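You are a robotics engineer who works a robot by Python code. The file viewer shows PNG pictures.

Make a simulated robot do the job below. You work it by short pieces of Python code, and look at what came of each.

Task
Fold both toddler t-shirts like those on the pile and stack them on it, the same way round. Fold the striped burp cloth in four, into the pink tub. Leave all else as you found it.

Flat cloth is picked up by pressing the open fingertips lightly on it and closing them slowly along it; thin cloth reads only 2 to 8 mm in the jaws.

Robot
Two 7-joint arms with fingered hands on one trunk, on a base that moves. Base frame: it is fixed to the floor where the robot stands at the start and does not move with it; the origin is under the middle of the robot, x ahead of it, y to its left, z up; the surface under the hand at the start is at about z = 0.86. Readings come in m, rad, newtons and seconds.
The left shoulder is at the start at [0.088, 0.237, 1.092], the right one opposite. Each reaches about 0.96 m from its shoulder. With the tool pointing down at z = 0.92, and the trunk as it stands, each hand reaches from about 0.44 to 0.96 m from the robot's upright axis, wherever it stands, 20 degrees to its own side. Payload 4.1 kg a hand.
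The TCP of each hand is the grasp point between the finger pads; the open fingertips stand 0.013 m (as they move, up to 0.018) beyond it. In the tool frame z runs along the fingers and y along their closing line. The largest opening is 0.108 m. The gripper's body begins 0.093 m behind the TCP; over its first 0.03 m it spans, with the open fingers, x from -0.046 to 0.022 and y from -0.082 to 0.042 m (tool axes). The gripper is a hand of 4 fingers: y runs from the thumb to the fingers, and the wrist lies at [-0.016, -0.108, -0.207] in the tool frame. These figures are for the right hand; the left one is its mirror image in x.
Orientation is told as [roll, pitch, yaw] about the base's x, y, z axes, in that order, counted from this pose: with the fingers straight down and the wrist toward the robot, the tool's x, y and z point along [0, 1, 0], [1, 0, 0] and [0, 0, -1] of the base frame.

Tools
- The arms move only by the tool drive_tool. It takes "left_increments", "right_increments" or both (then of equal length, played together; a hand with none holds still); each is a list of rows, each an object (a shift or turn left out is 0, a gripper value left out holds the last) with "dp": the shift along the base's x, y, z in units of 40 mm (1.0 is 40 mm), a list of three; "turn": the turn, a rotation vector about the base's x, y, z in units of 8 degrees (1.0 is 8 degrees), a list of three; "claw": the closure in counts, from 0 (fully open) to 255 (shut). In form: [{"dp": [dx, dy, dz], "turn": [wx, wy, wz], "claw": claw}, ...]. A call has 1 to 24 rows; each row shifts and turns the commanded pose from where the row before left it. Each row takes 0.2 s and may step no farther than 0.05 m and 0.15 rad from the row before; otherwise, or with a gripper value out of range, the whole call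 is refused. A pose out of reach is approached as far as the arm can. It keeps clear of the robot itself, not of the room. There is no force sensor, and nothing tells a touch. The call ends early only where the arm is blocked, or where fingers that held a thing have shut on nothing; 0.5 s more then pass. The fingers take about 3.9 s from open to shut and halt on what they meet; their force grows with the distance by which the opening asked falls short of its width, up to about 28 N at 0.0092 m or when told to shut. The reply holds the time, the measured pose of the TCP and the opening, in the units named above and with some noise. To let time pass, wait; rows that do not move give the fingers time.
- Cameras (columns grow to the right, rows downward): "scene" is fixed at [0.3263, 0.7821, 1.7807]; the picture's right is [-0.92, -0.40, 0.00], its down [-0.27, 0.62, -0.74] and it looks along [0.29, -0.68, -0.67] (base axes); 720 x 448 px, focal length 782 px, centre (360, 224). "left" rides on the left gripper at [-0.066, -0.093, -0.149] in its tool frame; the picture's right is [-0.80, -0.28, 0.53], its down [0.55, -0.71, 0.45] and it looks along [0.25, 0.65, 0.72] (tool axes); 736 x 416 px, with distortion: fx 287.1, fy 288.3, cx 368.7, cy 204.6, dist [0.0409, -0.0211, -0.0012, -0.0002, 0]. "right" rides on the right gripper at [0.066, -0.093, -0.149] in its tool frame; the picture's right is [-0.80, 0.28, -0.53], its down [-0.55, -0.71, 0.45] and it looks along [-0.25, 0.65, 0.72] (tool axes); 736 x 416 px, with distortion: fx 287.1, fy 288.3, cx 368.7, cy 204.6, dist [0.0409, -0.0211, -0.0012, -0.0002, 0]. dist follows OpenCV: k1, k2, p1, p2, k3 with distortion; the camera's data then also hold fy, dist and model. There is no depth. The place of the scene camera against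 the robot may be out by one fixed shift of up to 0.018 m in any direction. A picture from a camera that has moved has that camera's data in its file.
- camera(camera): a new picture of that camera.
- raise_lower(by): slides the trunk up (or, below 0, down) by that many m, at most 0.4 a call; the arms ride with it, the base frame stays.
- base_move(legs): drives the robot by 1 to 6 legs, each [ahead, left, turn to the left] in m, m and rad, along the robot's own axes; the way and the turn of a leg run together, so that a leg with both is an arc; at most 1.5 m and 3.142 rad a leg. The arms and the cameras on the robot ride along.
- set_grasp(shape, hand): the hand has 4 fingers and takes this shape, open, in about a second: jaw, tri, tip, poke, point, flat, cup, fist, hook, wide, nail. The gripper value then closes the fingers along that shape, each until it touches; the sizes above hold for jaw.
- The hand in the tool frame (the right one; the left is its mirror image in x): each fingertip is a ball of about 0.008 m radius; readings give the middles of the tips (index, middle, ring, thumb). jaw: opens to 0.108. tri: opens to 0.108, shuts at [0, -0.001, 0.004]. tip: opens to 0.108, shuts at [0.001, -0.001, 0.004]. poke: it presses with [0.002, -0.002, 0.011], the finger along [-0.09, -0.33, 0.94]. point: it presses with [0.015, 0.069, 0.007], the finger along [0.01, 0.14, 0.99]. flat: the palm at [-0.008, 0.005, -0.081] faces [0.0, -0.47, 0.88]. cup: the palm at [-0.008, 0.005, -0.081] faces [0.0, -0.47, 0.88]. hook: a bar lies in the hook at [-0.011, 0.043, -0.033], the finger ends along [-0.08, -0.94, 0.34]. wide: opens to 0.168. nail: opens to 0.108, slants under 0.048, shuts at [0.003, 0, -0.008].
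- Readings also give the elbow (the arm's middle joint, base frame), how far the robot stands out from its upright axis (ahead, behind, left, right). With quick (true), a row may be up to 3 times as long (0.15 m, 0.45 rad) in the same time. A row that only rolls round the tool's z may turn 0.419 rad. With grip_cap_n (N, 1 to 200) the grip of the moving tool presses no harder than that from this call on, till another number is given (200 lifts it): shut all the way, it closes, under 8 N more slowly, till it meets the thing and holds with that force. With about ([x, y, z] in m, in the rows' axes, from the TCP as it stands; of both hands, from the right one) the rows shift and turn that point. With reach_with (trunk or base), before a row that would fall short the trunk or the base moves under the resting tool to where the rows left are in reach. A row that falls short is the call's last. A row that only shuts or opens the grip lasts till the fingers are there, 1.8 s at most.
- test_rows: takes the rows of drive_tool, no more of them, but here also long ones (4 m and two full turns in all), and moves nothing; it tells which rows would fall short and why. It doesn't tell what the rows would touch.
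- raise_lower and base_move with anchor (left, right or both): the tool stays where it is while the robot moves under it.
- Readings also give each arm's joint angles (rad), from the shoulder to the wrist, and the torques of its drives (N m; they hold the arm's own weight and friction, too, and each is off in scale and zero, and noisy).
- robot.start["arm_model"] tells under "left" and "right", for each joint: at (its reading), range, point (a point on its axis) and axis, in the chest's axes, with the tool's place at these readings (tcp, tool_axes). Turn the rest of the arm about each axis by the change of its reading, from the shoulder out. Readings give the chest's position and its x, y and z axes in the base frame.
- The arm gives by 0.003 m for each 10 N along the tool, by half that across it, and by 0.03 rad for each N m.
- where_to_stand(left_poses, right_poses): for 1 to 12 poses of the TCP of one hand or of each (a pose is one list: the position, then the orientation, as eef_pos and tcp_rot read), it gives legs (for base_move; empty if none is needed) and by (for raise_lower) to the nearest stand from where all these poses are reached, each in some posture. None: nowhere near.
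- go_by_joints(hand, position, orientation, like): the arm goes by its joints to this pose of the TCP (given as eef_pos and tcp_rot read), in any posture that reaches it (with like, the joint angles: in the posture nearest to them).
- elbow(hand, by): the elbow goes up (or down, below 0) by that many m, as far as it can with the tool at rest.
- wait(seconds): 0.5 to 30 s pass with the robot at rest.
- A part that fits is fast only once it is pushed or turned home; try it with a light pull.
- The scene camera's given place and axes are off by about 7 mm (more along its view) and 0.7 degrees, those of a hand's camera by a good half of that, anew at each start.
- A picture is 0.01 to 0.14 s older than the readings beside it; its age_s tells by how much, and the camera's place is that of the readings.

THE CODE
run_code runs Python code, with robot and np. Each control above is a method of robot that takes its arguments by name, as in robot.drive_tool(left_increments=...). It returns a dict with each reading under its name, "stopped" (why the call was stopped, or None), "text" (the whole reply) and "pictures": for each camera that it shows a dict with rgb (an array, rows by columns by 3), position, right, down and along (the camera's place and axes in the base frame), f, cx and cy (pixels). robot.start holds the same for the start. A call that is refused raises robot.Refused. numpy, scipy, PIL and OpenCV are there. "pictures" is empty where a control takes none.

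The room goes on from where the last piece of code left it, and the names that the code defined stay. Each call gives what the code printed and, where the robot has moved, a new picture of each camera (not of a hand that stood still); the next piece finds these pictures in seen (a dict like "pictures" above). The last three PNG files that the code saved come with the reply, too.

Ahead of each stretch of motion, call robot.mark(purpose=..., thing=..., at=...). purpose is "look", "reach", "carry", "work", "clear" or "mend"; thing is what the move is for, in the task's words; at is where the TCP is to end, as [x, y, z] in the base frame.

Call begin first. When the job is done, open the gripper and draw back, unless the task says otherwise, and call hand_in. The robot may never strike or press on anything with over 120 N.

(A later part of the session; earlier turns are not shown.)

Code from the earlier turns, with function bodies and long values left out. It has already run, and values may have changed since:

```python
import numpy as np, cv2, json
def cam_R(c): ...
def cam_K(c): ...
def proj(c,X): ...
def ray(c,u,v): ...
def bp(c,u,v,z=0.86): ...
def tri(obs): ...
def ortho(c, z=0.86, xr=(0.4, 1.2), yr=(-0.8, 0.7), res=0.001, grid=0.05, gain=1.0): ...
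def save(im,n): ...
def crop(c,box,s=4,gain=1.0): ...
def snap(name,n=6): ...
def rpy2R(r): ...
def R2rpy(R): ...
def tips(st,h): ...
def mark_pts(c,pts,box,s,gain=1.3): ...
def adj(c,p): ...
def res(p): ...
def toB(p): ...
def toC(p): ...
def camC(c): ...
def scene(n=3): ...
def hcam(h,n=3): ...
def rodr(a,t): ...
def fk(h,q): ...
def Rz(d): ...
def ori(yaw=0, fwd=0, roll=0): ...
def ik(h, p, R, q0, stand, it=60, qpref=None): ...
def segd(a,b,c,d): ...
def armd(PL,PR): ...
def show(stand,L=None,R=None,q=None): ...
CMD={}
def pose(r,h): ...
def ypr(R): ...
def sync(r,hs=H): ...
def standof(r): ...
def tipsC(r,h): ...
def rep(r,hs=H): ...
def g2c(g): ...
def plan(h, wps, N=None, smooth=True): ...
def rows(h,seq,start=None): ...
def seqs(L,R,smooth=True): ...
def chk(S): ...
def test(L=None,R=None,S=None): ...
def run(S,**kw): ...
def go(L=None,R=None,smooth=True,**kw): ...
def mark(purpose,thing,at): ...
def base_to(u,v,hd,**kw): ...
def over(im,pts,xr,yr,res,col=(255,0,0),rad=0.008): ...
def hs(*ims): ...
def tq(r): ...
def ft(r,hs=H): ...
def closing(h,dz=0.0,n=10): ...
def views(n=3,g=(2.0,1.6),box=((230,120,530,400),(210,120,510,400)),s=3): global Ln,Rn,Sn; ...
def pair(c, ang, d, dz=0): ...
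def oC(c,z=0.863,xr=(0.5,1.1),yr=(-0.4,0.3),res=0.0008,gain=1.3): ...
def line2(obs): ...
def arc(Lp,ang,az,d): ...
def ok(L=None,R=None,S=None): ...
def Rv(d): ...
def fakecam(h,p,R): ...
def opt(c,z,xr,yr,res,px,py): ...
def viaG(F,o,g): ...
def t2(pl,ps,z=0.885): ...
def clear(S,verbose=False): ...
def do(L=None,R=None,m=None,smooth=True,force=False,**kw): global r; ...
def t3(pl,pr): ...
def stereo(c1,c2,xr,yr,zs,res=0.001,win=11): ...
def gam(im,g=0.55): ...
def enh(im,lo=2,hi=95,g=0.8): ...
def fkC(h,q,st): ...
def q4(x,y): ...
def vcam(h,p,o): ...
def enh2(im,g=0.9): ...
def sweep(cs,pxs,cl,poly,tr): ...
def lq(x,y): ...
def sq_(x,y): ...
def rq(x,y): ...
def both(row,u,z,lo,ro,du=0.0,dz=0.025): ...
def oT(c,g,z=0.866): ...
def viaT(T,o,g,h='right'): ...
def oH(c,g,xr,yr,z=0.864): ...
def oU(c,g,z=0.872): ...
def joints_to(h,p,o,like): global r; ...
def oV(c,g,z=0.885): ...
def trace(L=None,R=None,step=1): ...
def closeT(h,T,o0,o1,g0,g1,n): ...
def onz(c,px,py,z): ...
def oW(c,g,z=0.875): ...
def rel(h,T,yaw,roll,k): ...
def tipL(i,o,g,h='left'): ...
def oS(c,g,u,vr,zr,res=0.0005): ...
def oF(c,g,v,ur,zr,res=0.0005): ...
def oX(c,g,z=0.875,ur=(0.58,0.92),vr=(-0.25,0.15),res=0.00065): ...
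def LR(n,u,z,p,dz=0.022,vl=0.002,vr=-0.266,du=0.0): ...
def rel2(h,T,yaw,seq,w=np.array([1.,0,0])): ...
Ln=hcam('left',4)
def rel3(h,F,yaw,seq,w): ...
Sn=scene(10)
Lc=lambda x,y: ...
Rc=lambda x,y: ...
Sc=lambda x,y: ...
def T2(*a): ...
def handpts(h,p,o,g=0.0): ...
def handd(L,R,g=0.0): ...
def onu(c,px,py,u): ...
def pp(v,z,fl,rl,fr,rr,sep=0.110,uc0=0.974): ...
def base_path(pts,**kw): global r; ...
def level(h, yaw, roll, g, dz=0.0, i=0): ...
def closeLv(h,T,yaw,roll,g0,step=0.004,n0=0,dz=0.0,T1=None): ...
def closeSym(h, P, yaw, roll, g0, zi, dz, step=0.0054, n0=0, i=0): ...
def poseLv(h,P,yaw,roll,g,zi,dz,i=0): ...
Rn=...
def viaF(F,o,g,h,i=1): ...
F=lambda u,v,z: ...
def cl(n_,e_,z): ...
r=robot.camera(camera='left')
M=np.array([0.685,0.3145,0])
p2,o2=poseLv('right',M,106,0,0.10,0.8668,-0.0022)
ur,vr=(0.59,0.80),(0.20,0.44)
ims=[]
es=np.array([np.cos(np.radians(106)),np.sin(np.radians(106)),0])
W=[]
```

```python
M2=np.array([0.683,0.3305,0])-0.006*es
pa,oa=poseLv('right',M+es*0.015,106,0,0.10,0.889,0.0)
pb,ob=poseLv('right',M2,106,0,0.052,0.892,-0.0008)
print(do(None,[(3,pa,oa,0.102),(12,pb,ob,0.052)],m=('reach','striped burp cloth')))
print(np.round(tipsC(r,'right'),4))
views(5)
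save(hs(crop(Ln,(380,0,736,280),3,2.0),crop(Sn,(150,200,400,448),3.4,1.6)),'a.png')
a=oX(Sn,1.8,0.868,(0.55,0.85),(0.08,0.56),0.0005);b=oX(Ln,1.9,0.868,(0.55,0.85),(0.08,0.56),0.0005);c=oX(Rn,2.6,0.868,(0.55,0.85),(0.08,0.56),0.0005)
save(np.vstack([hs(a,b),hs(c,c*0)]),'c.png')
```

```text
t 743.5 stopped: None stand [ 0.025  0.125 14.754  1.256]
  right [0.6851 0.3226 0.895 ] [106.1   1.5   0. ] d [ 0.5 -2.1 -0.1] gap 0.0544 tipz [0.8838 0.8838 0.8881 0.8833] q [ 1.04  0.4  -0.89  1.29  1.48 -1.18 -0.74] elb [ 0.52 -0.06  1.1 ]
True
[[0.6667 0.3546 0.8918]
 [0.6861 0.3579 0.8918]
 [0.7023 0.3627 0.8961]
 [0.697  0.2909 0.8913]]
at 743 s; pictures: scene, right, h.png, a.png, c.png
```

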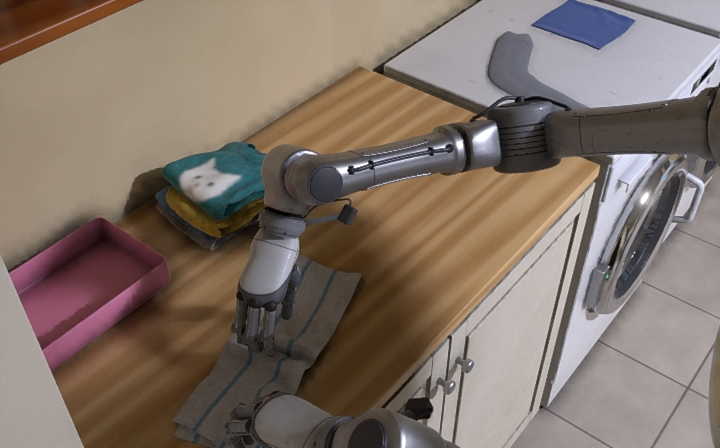

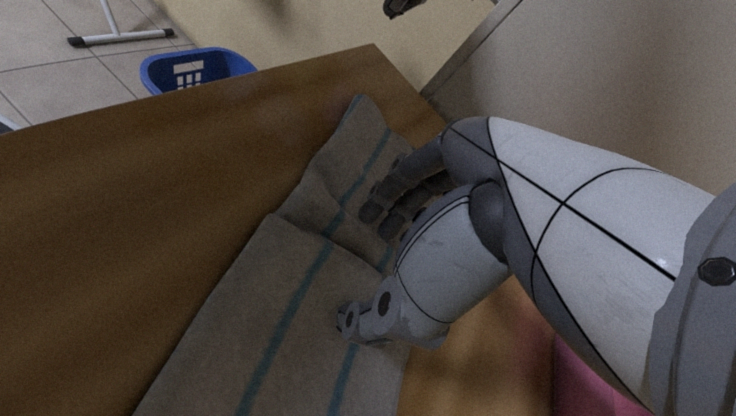

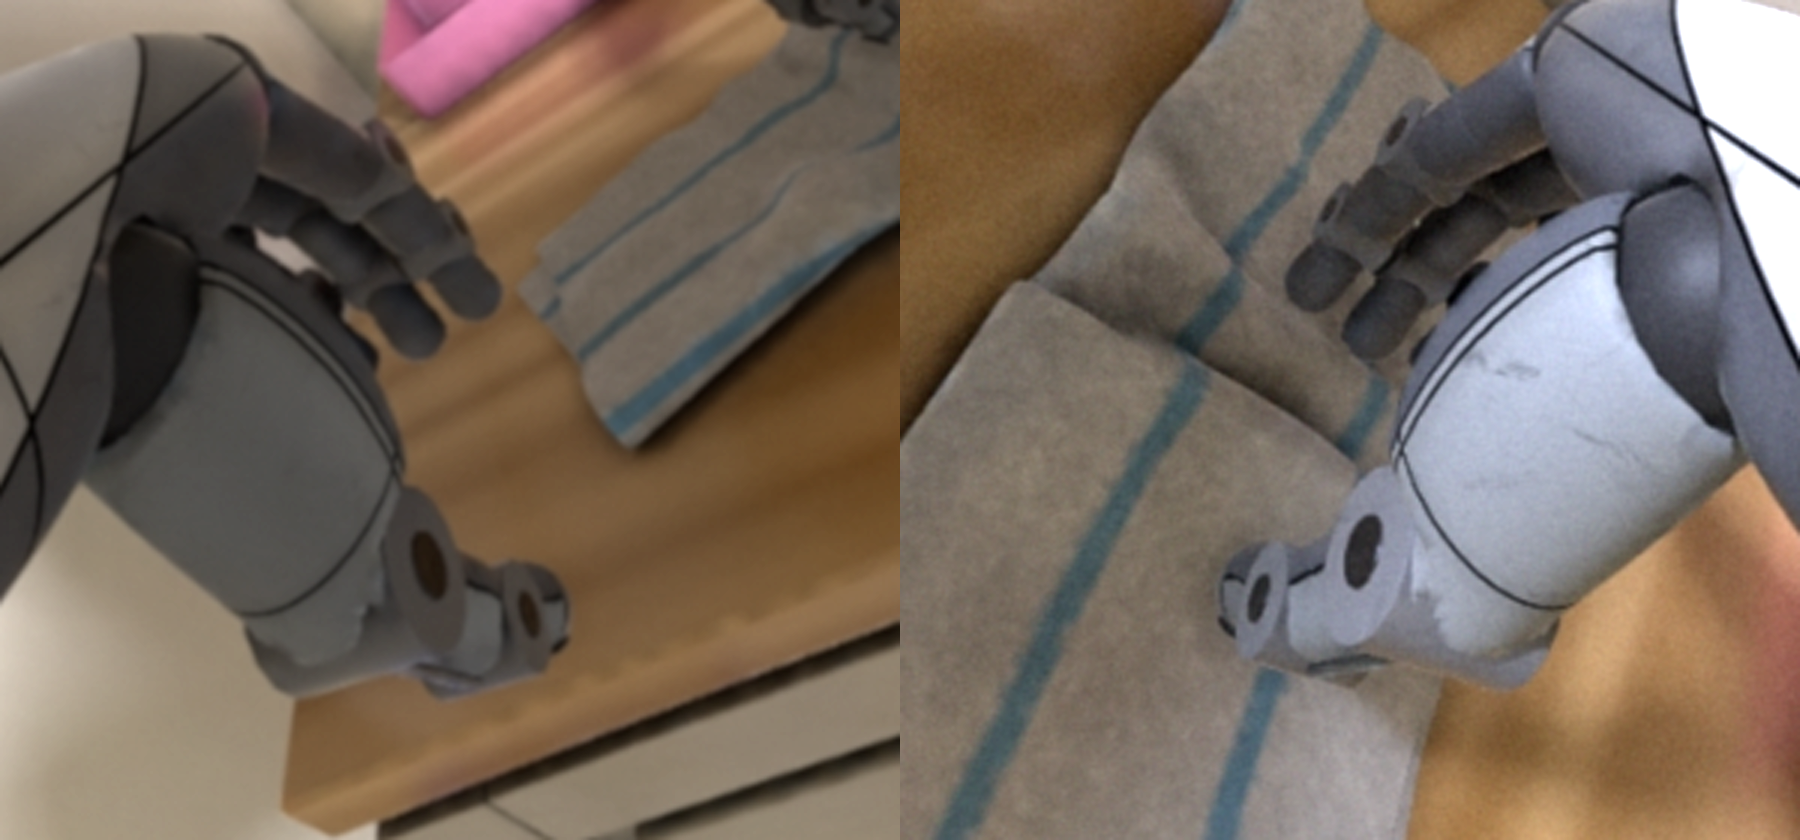

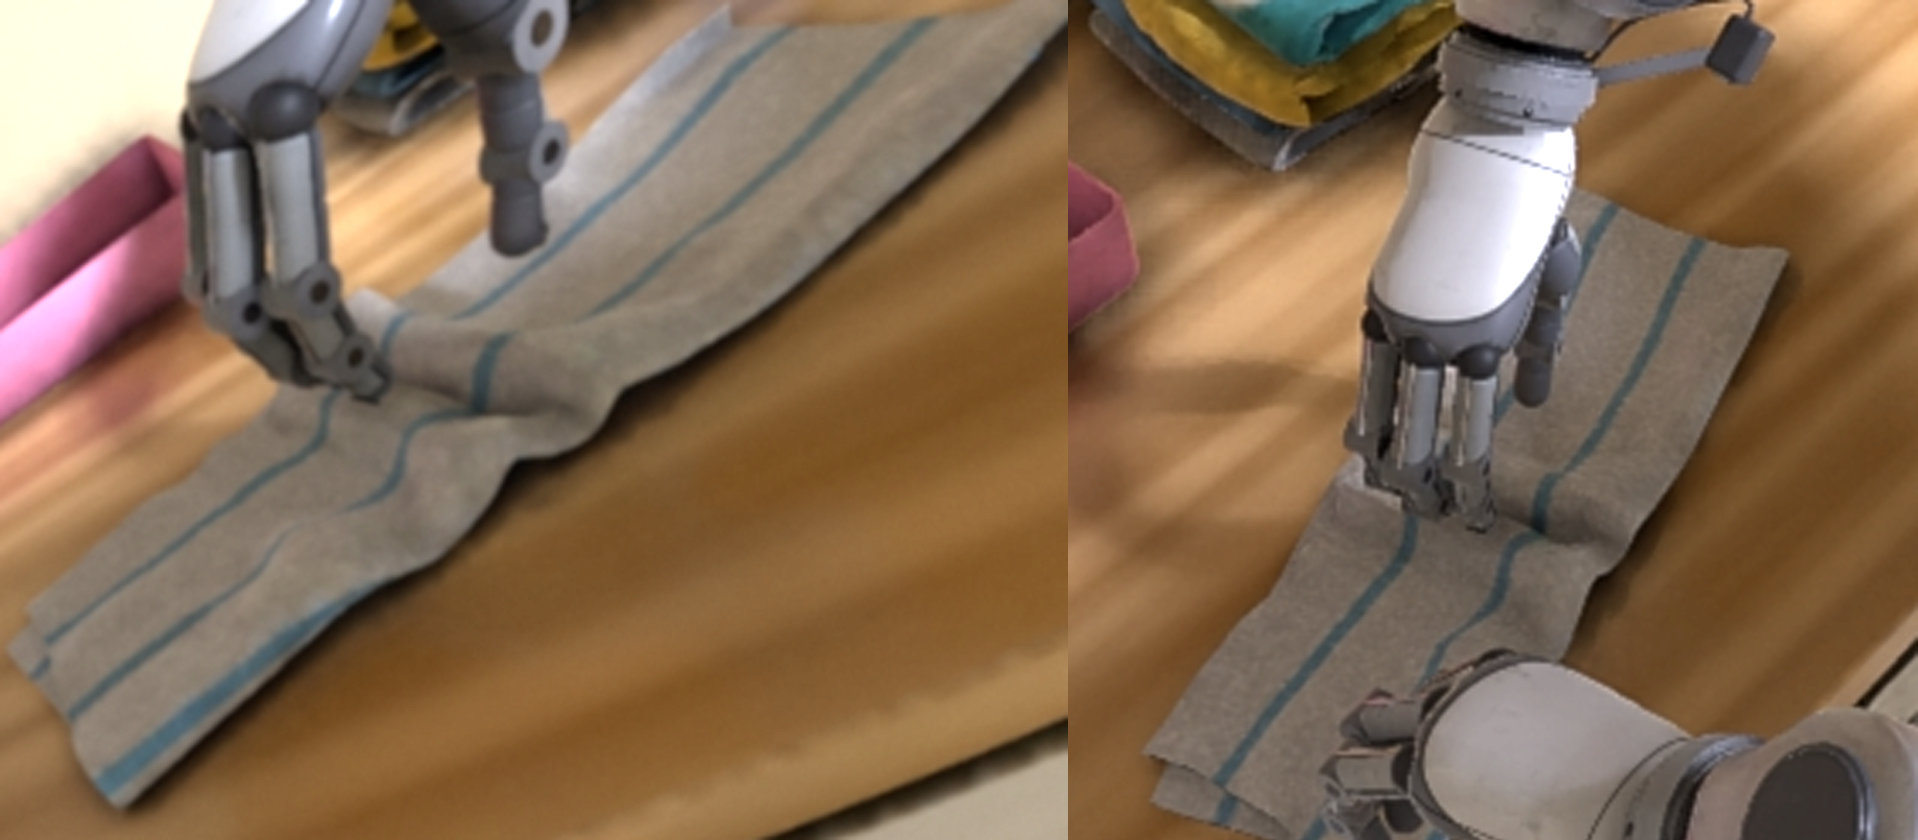

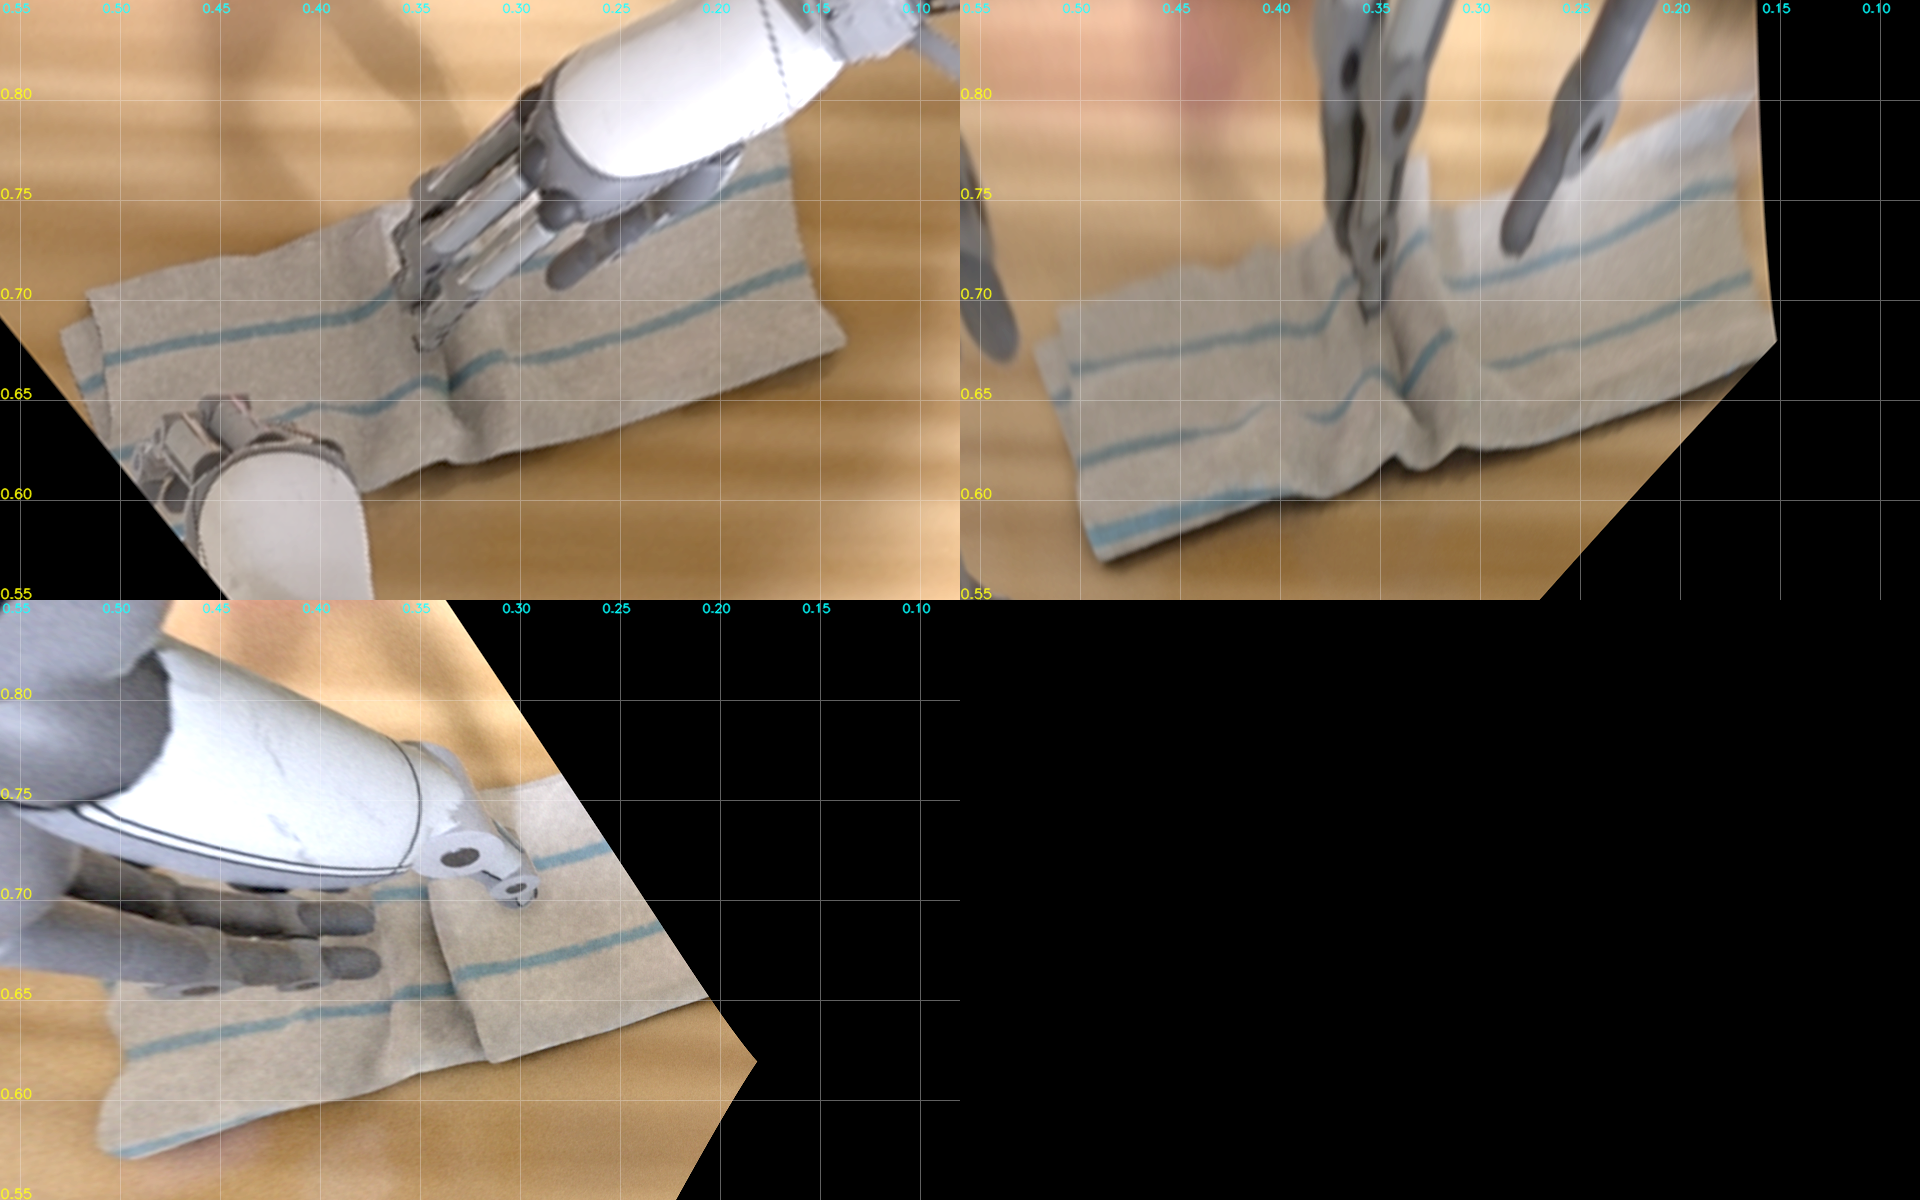

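```python
M3=np.array([0.683,0.329,0])
p1,o1=poseLv('right',M3,106,0,0.046,0.879,-0.0008); p2,o2=poseLv('right',M3,106,0,0.046,0.8672,-0.0008)
W=[(2,p1,o1,0.045),(4,p2,o2,0.045),(5,p2,o2,0.045)]+closeSym('right',M3,106,0,0.045,0.8672,-0.0008,step=0.005,n0=5)[:5]
print([(w[0],round(w[3],3),round(w[2][1],1)) for w in W])
print(do(None,W,m=('work','striped burp cloth'),smooth=False))
print(np.round(tipsC(r,'right'),4))
views(4)
save(hs(crop(Ln,(380,0,736,280),3,2.0),crop(Sn,(150,200,400,448),3.4,1.6)),'a.png')
a=oX(Sn,1.8,0.868,(0.55,0.85),(0.08,0.56),0.0005);b=oX(Ln,1.9,0.868,(0.55,0.85),(0.08,0.56),0.0005)
save(hs(a,b),'c.png')
```

```text
[(2, 0.045, 1.7), (4, 0.045, 1.7), (5, 0.045, 1.7), (6, 0.04, 1.8), (7, 0.035, 1.9), (8, 0.03, 2.1), (9, 0.025, 2.4), (10, 0.02, 2.7)]
t 746.0 stopped: None stand [ 0.025  0.125 14.754  1.256]
  right [0.6832 0.3276 0.8719] [1.062e+02 2.900e+00 1.000e-01] d [ 0.2 -1.4  1.6] gap 0.0166 tipz [0.8617 0.8617 0.8648 0.8652] q [ 1.03  0.38 -0.91  1.25  1.5  -1.13 -0.79] elb [ 0.52 -0.05  1.1 ]
True
[[0.6715 0.3399 0.8697]
 [0.6888 0.3454 0.8697]
 [0.7053 0.3467 0.8728]
 [0.6821 0.3236 0.8732]]
at 747 s; pictures: scene, right, h.png, a.png, c.png
```

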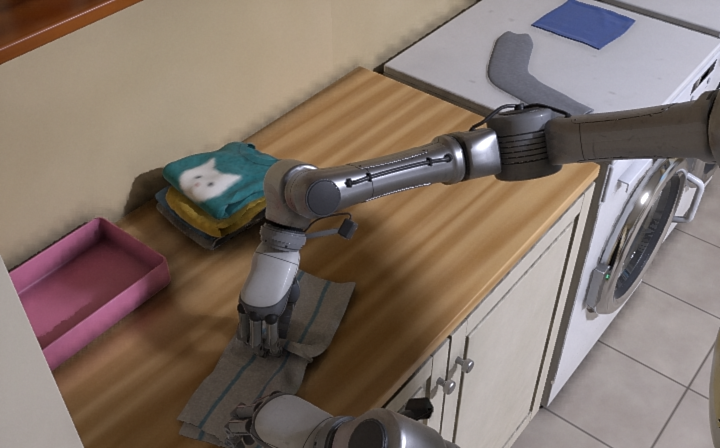

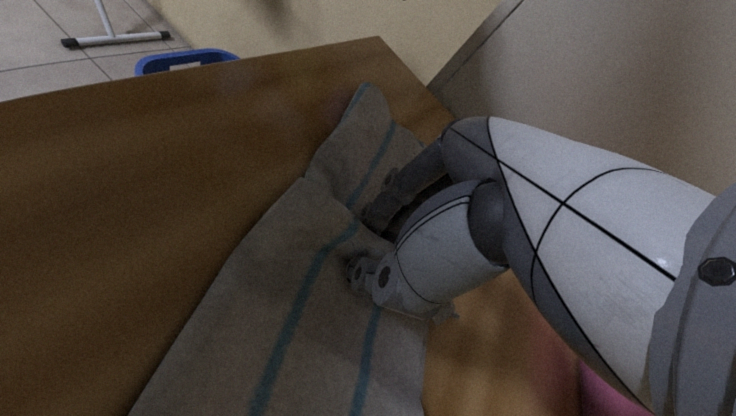

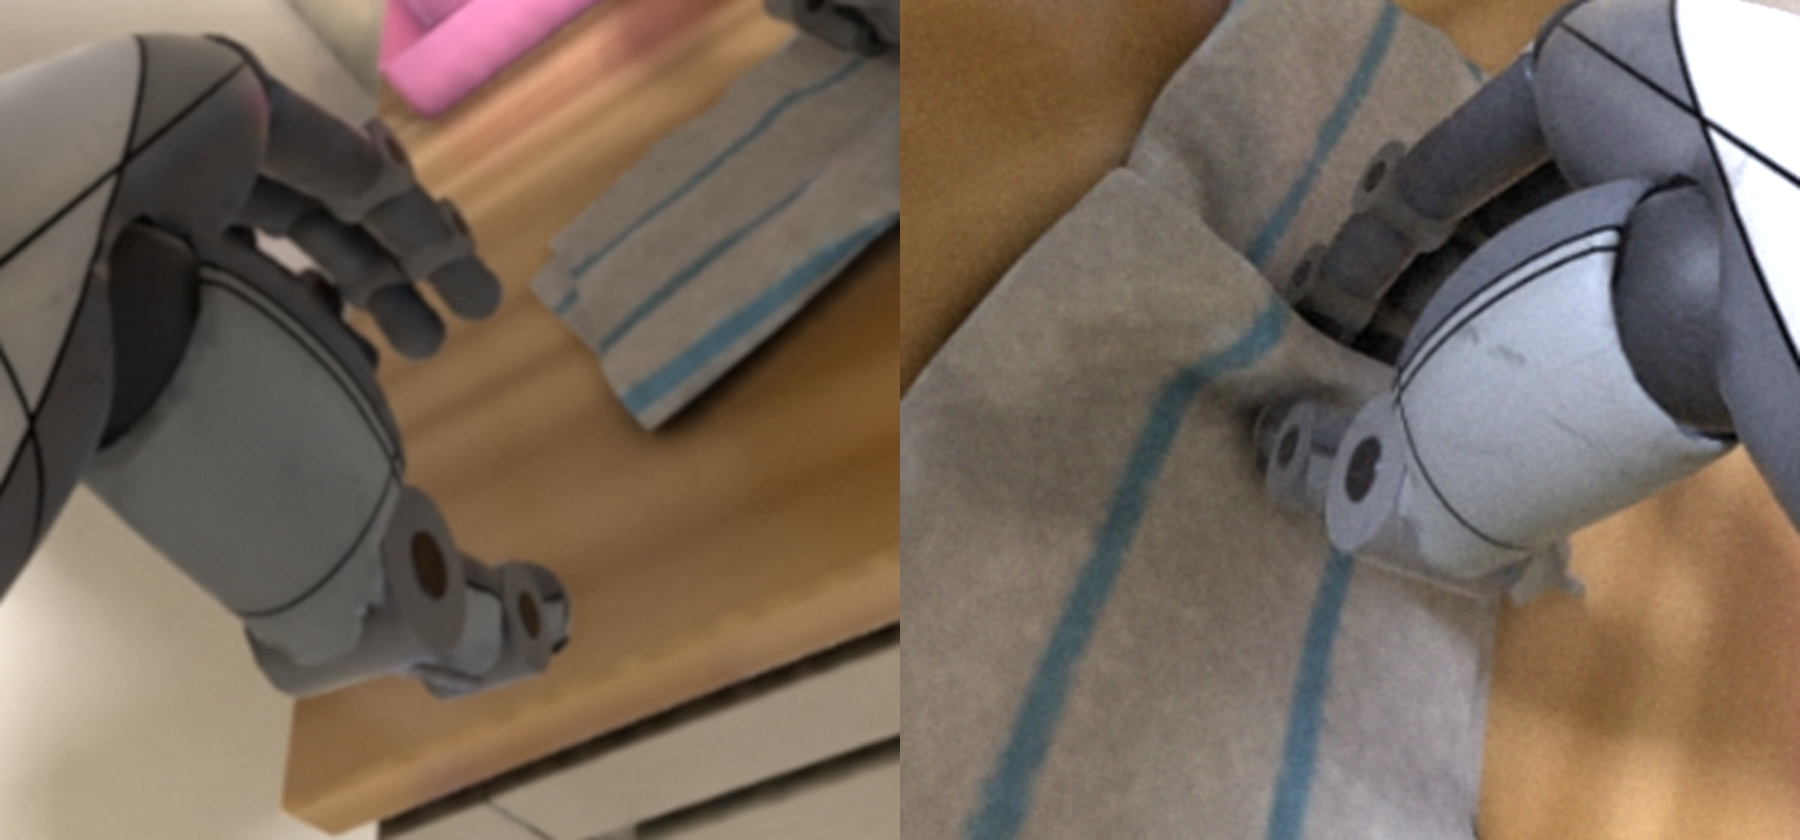

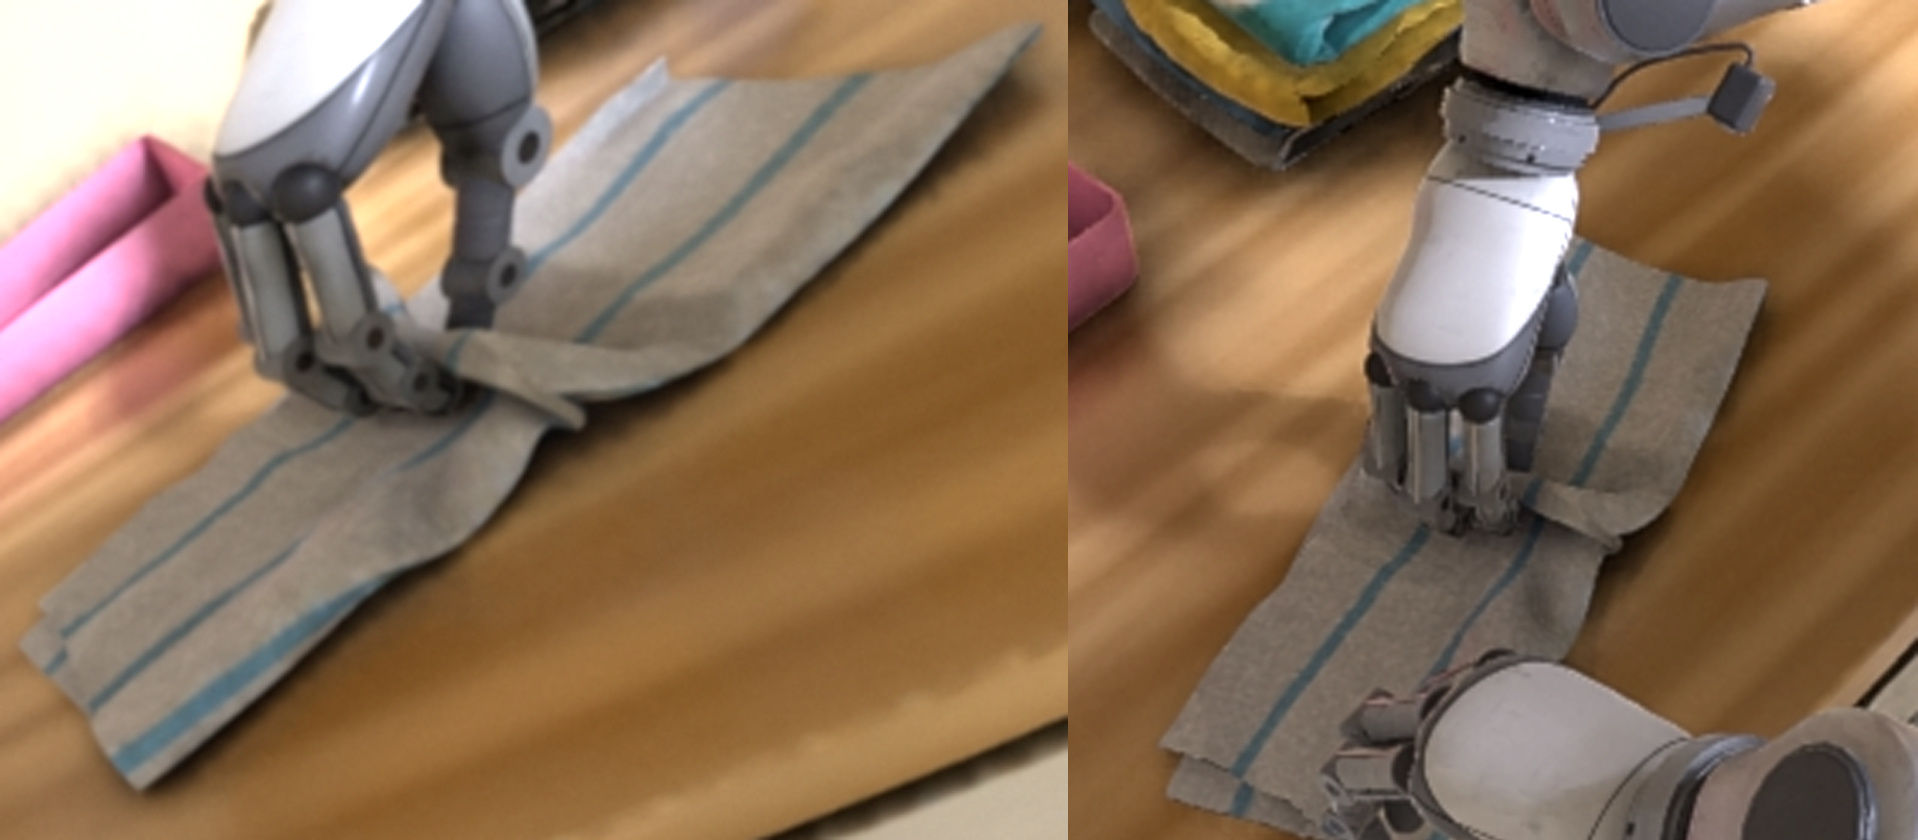

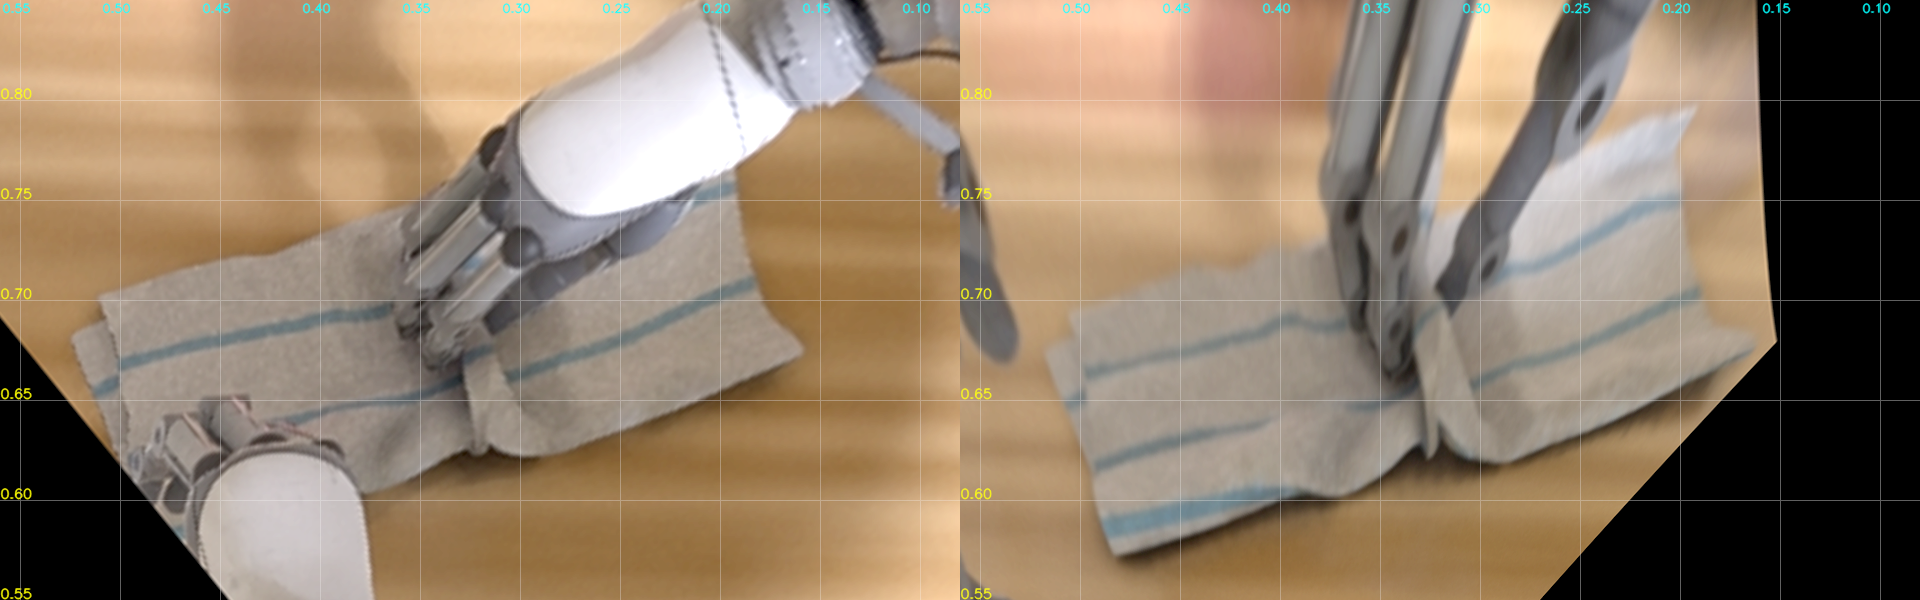

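```python
T=CMD['right'][0]+CMD['right'][1]@np.array([0.001-0.008*0.02/0.108,-0.018,0.003]); T[2]=0.868; print(T)
W=[]
for k,(f,g) in enumerate(((10,0.02),(17,0.024),(19,0.030),(18,0.036),(15,0.042),(12,0.047)),1):
    o=(106,f,0); W.append((k,viaT(T,o,g),o,g))
print(do(None,W,m=('work','striped burp cloth'),smooth=False))
print(np.round(tipsC(r,'right'),4))
views(4)
save(hs(crop(Ln,(380,0,736,280),3,2.0),crop(Sn,(150,200,400,448),3.4,1.6)),'a.png')
a=oX(Sn,1.8,0.868,(0.55,0.85),(0.08,0.56),0.0005);b=oX(Ln,1.9,0.868,(0.55,0.85),(0.08,0.56),0.0005)
save(hs(a,b),'c.png')
```

```text
[0.68837959 0.31198592 0.868     ]
t 748.2 stopped: None stand [ 0.025  0.125 14.754  1.256]
  right [0.6779 0.3391 0.88  ] [106.   12.1  -0.2] d [ 0.3 -1.2  2.5] gap 0.0478 tipz [0.8746 0.8747 0.879  0.8633] q [ 0.97  0.38 -0.82  1.26  1.57 -1.08 -0.88] elb [ 0.51 -0.06  1.08]
True
[[0.6612 0.3654 0.8826]
 [0.6787 0.3711 0.8827]
 [0.6949 0.3767 0.887 ]
 [0.6904 0.3084 0.8713]]
at 748 s; pictures: scene, right, h.png, a.png, c.png
```

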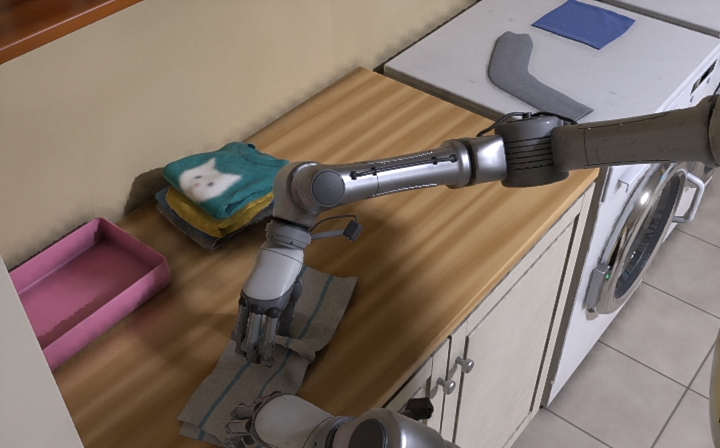

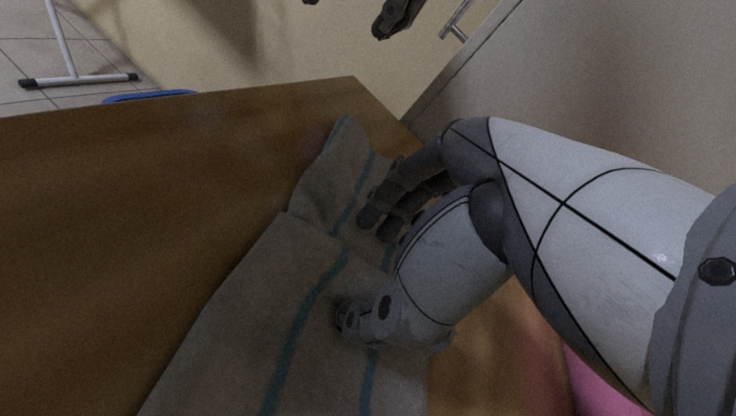

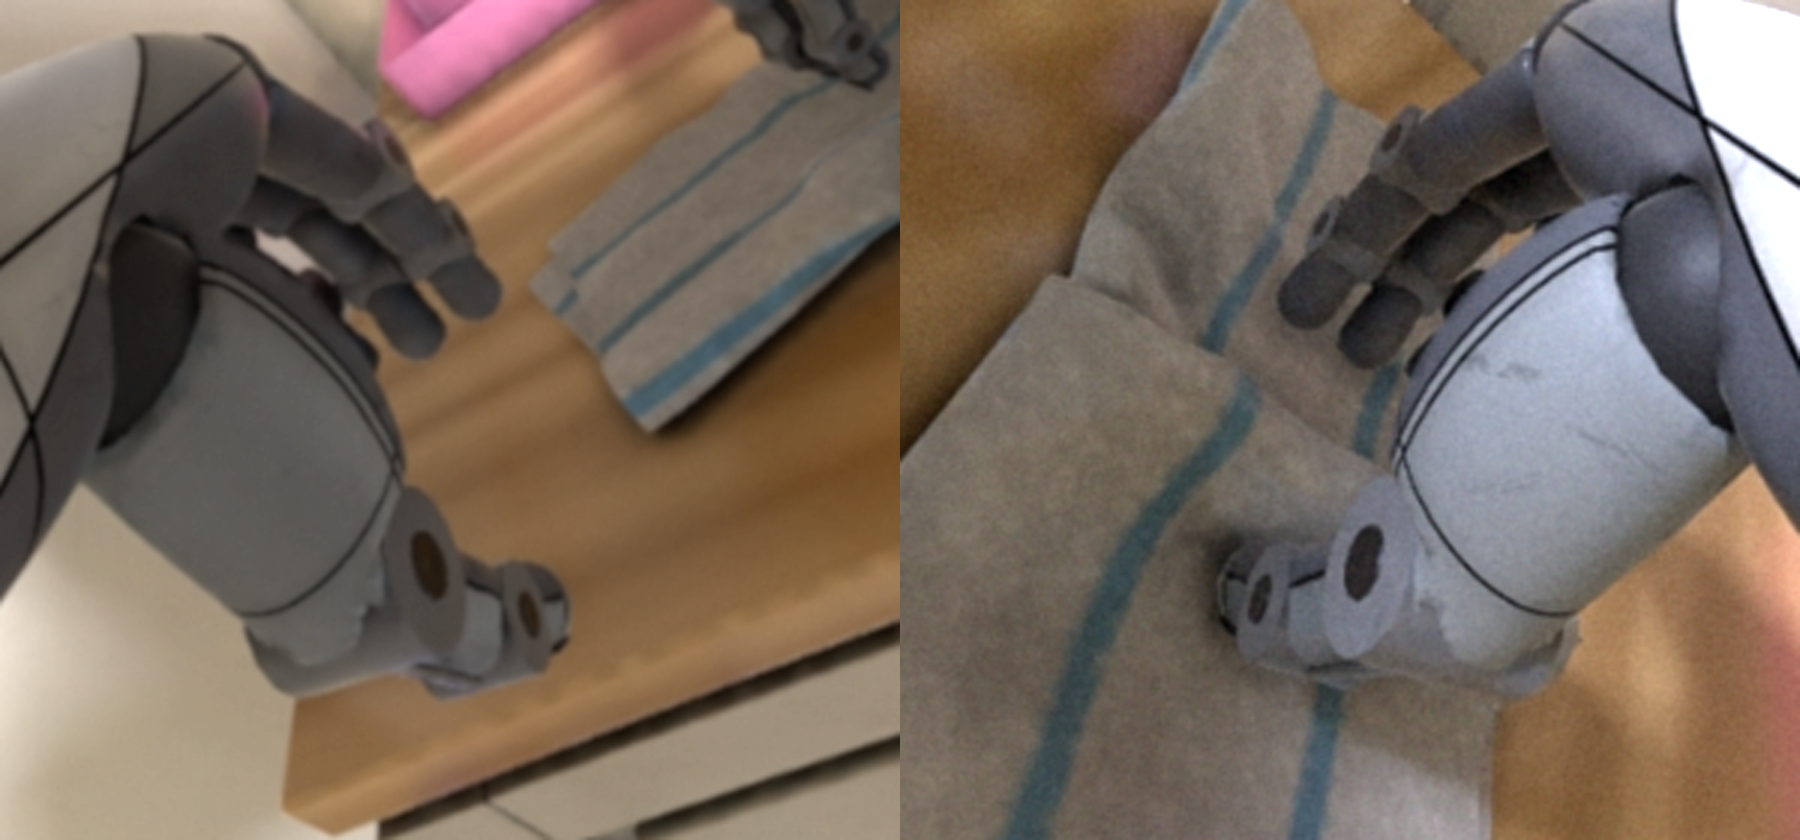

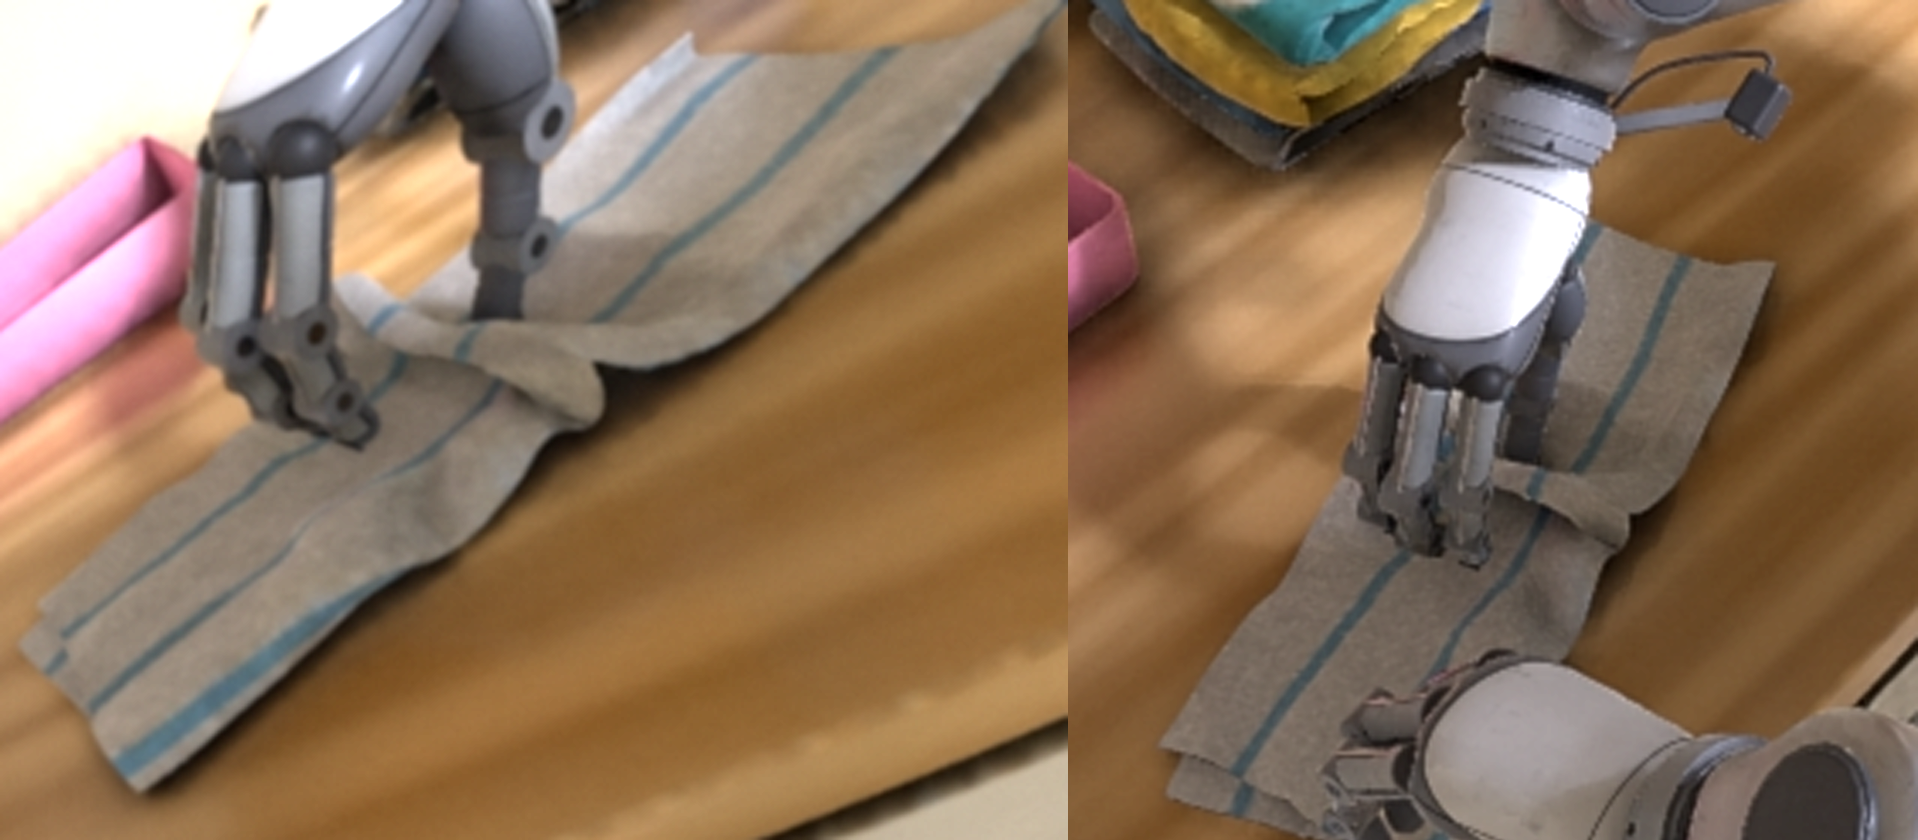

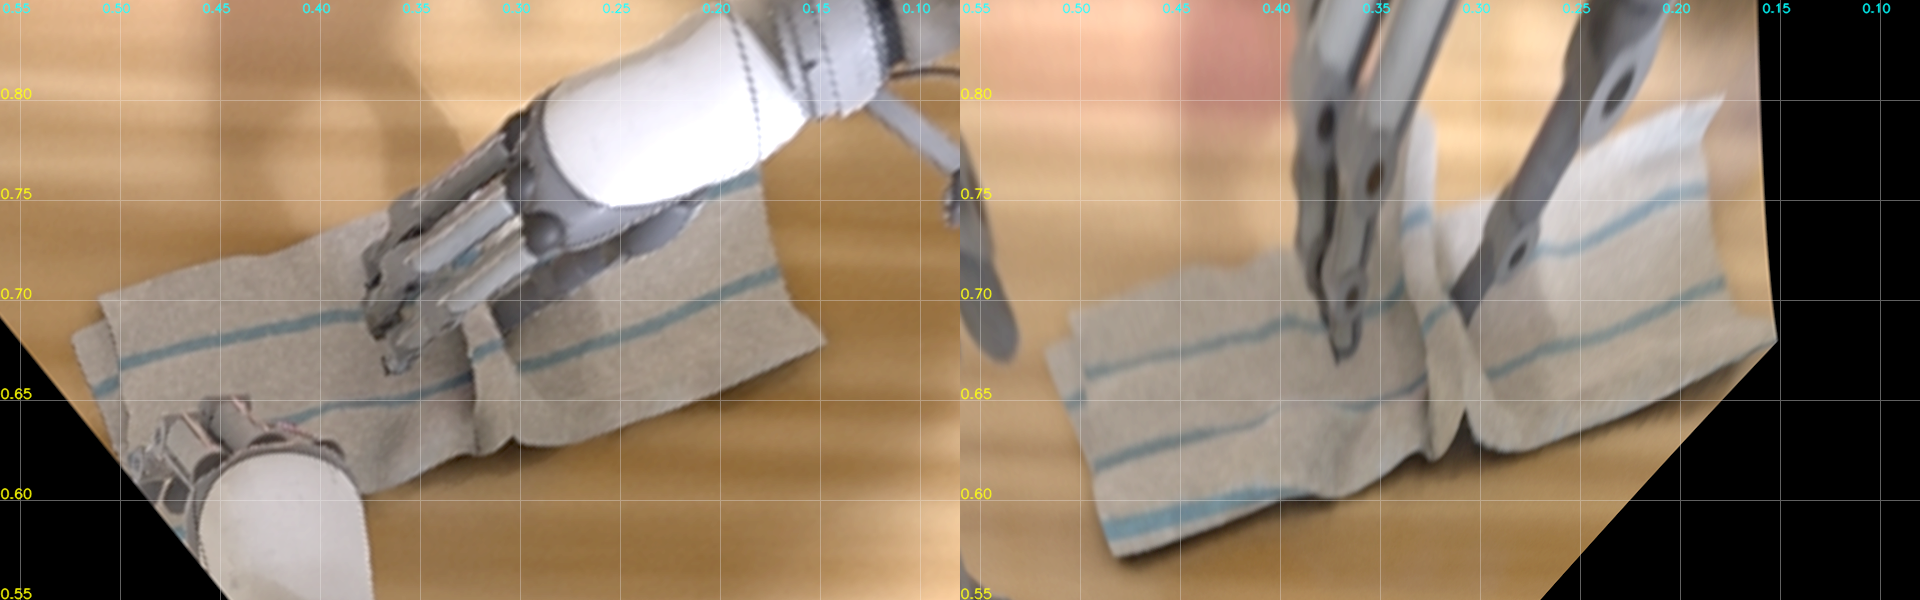

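```python
W=[]
for k,f in enumerate((6,1.5),1):
    o=(106,f,0); W.append((k,viaT(T-[0,0,0.0004*k],o,0.047),o,0.047))
M4=W[-1][1].copy(); print(M4)
W+=closeSym('right',M4,106,0,0.047,0.8674,-0.0008,step=0.0048,n0=2)
print([(w[0],round(w[3],3),round(w[2][1],1),round(w[1][2],4)) for w in W])
print(do(None,W,m=('work','striped burp cloth'),smooth=False))
print(np.round(tipsC(r,'right'),4))
views(4)
save(hs(crop(Ln,(380,0,736,280),3,2.0),crop(Sn,(150,200,400,448),3.4,1.6)),'a.png')
a=oX(Sn,1.8,0.868,(0.55,0.85),(0.08,0.56),0.0005);b=oX(Ln,1.9,0.868,(0.55,0.85),(0.08,0.56),0.0005)
save(hs(a,b),'c.png')
```

```text
[0.67733629 0.34149581 0.87102355]
[(1, 0.047, 6, np.float64(0.8739)), (2, 0.047, 1.5, np.float64(0.871)), (3, 0.042, 1.7, np.float64(0.8705)), (4, 0.037, 1.9, np.float64(0.8705)), (5, 0.033, 2.0, np.float64(0.8705)), (6, 0.028, 2.3, np.float64(0.8705)), (7, 0.023, 2.5, np.float64(0.8705)), (8, 0.018, 2.8, np.float64(0.8705)), (9, 0.013, 3.3, np.float64(0.8705)), (10, 0.009, 3.9, np.float64(0.8705)), (11, 0.004, 4.3, np.float64(0.8705)), (12, 0.0, 4.3, np.float64(0.8705))]
t 751.3 stopped: None stand [ 0.025  0.125 14.754  1.255]
  right [0.678  0.34   0.8728] [ 1.061e+02  4.300e+00 -1.000e-01] d [ 0.7 -1.5  2.3] gap 0.0072 tipz [0.8621 0.8614 0.8655 0.8638] q [ 1.02  0.36 -0.89  1.24  1.49 -1.12 -0.79] elb [ 0.51 -0.05  1.09]
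True
[[0.6668 0.3492 0.8701]
 [0.6854 0.3528 0.8694]
 [0.7026 0.3519 0.8735]
 [0.6776 0.3359 0.8718]]
at 752 s; pictures: scene, right, h.png, a.png, c.png
```

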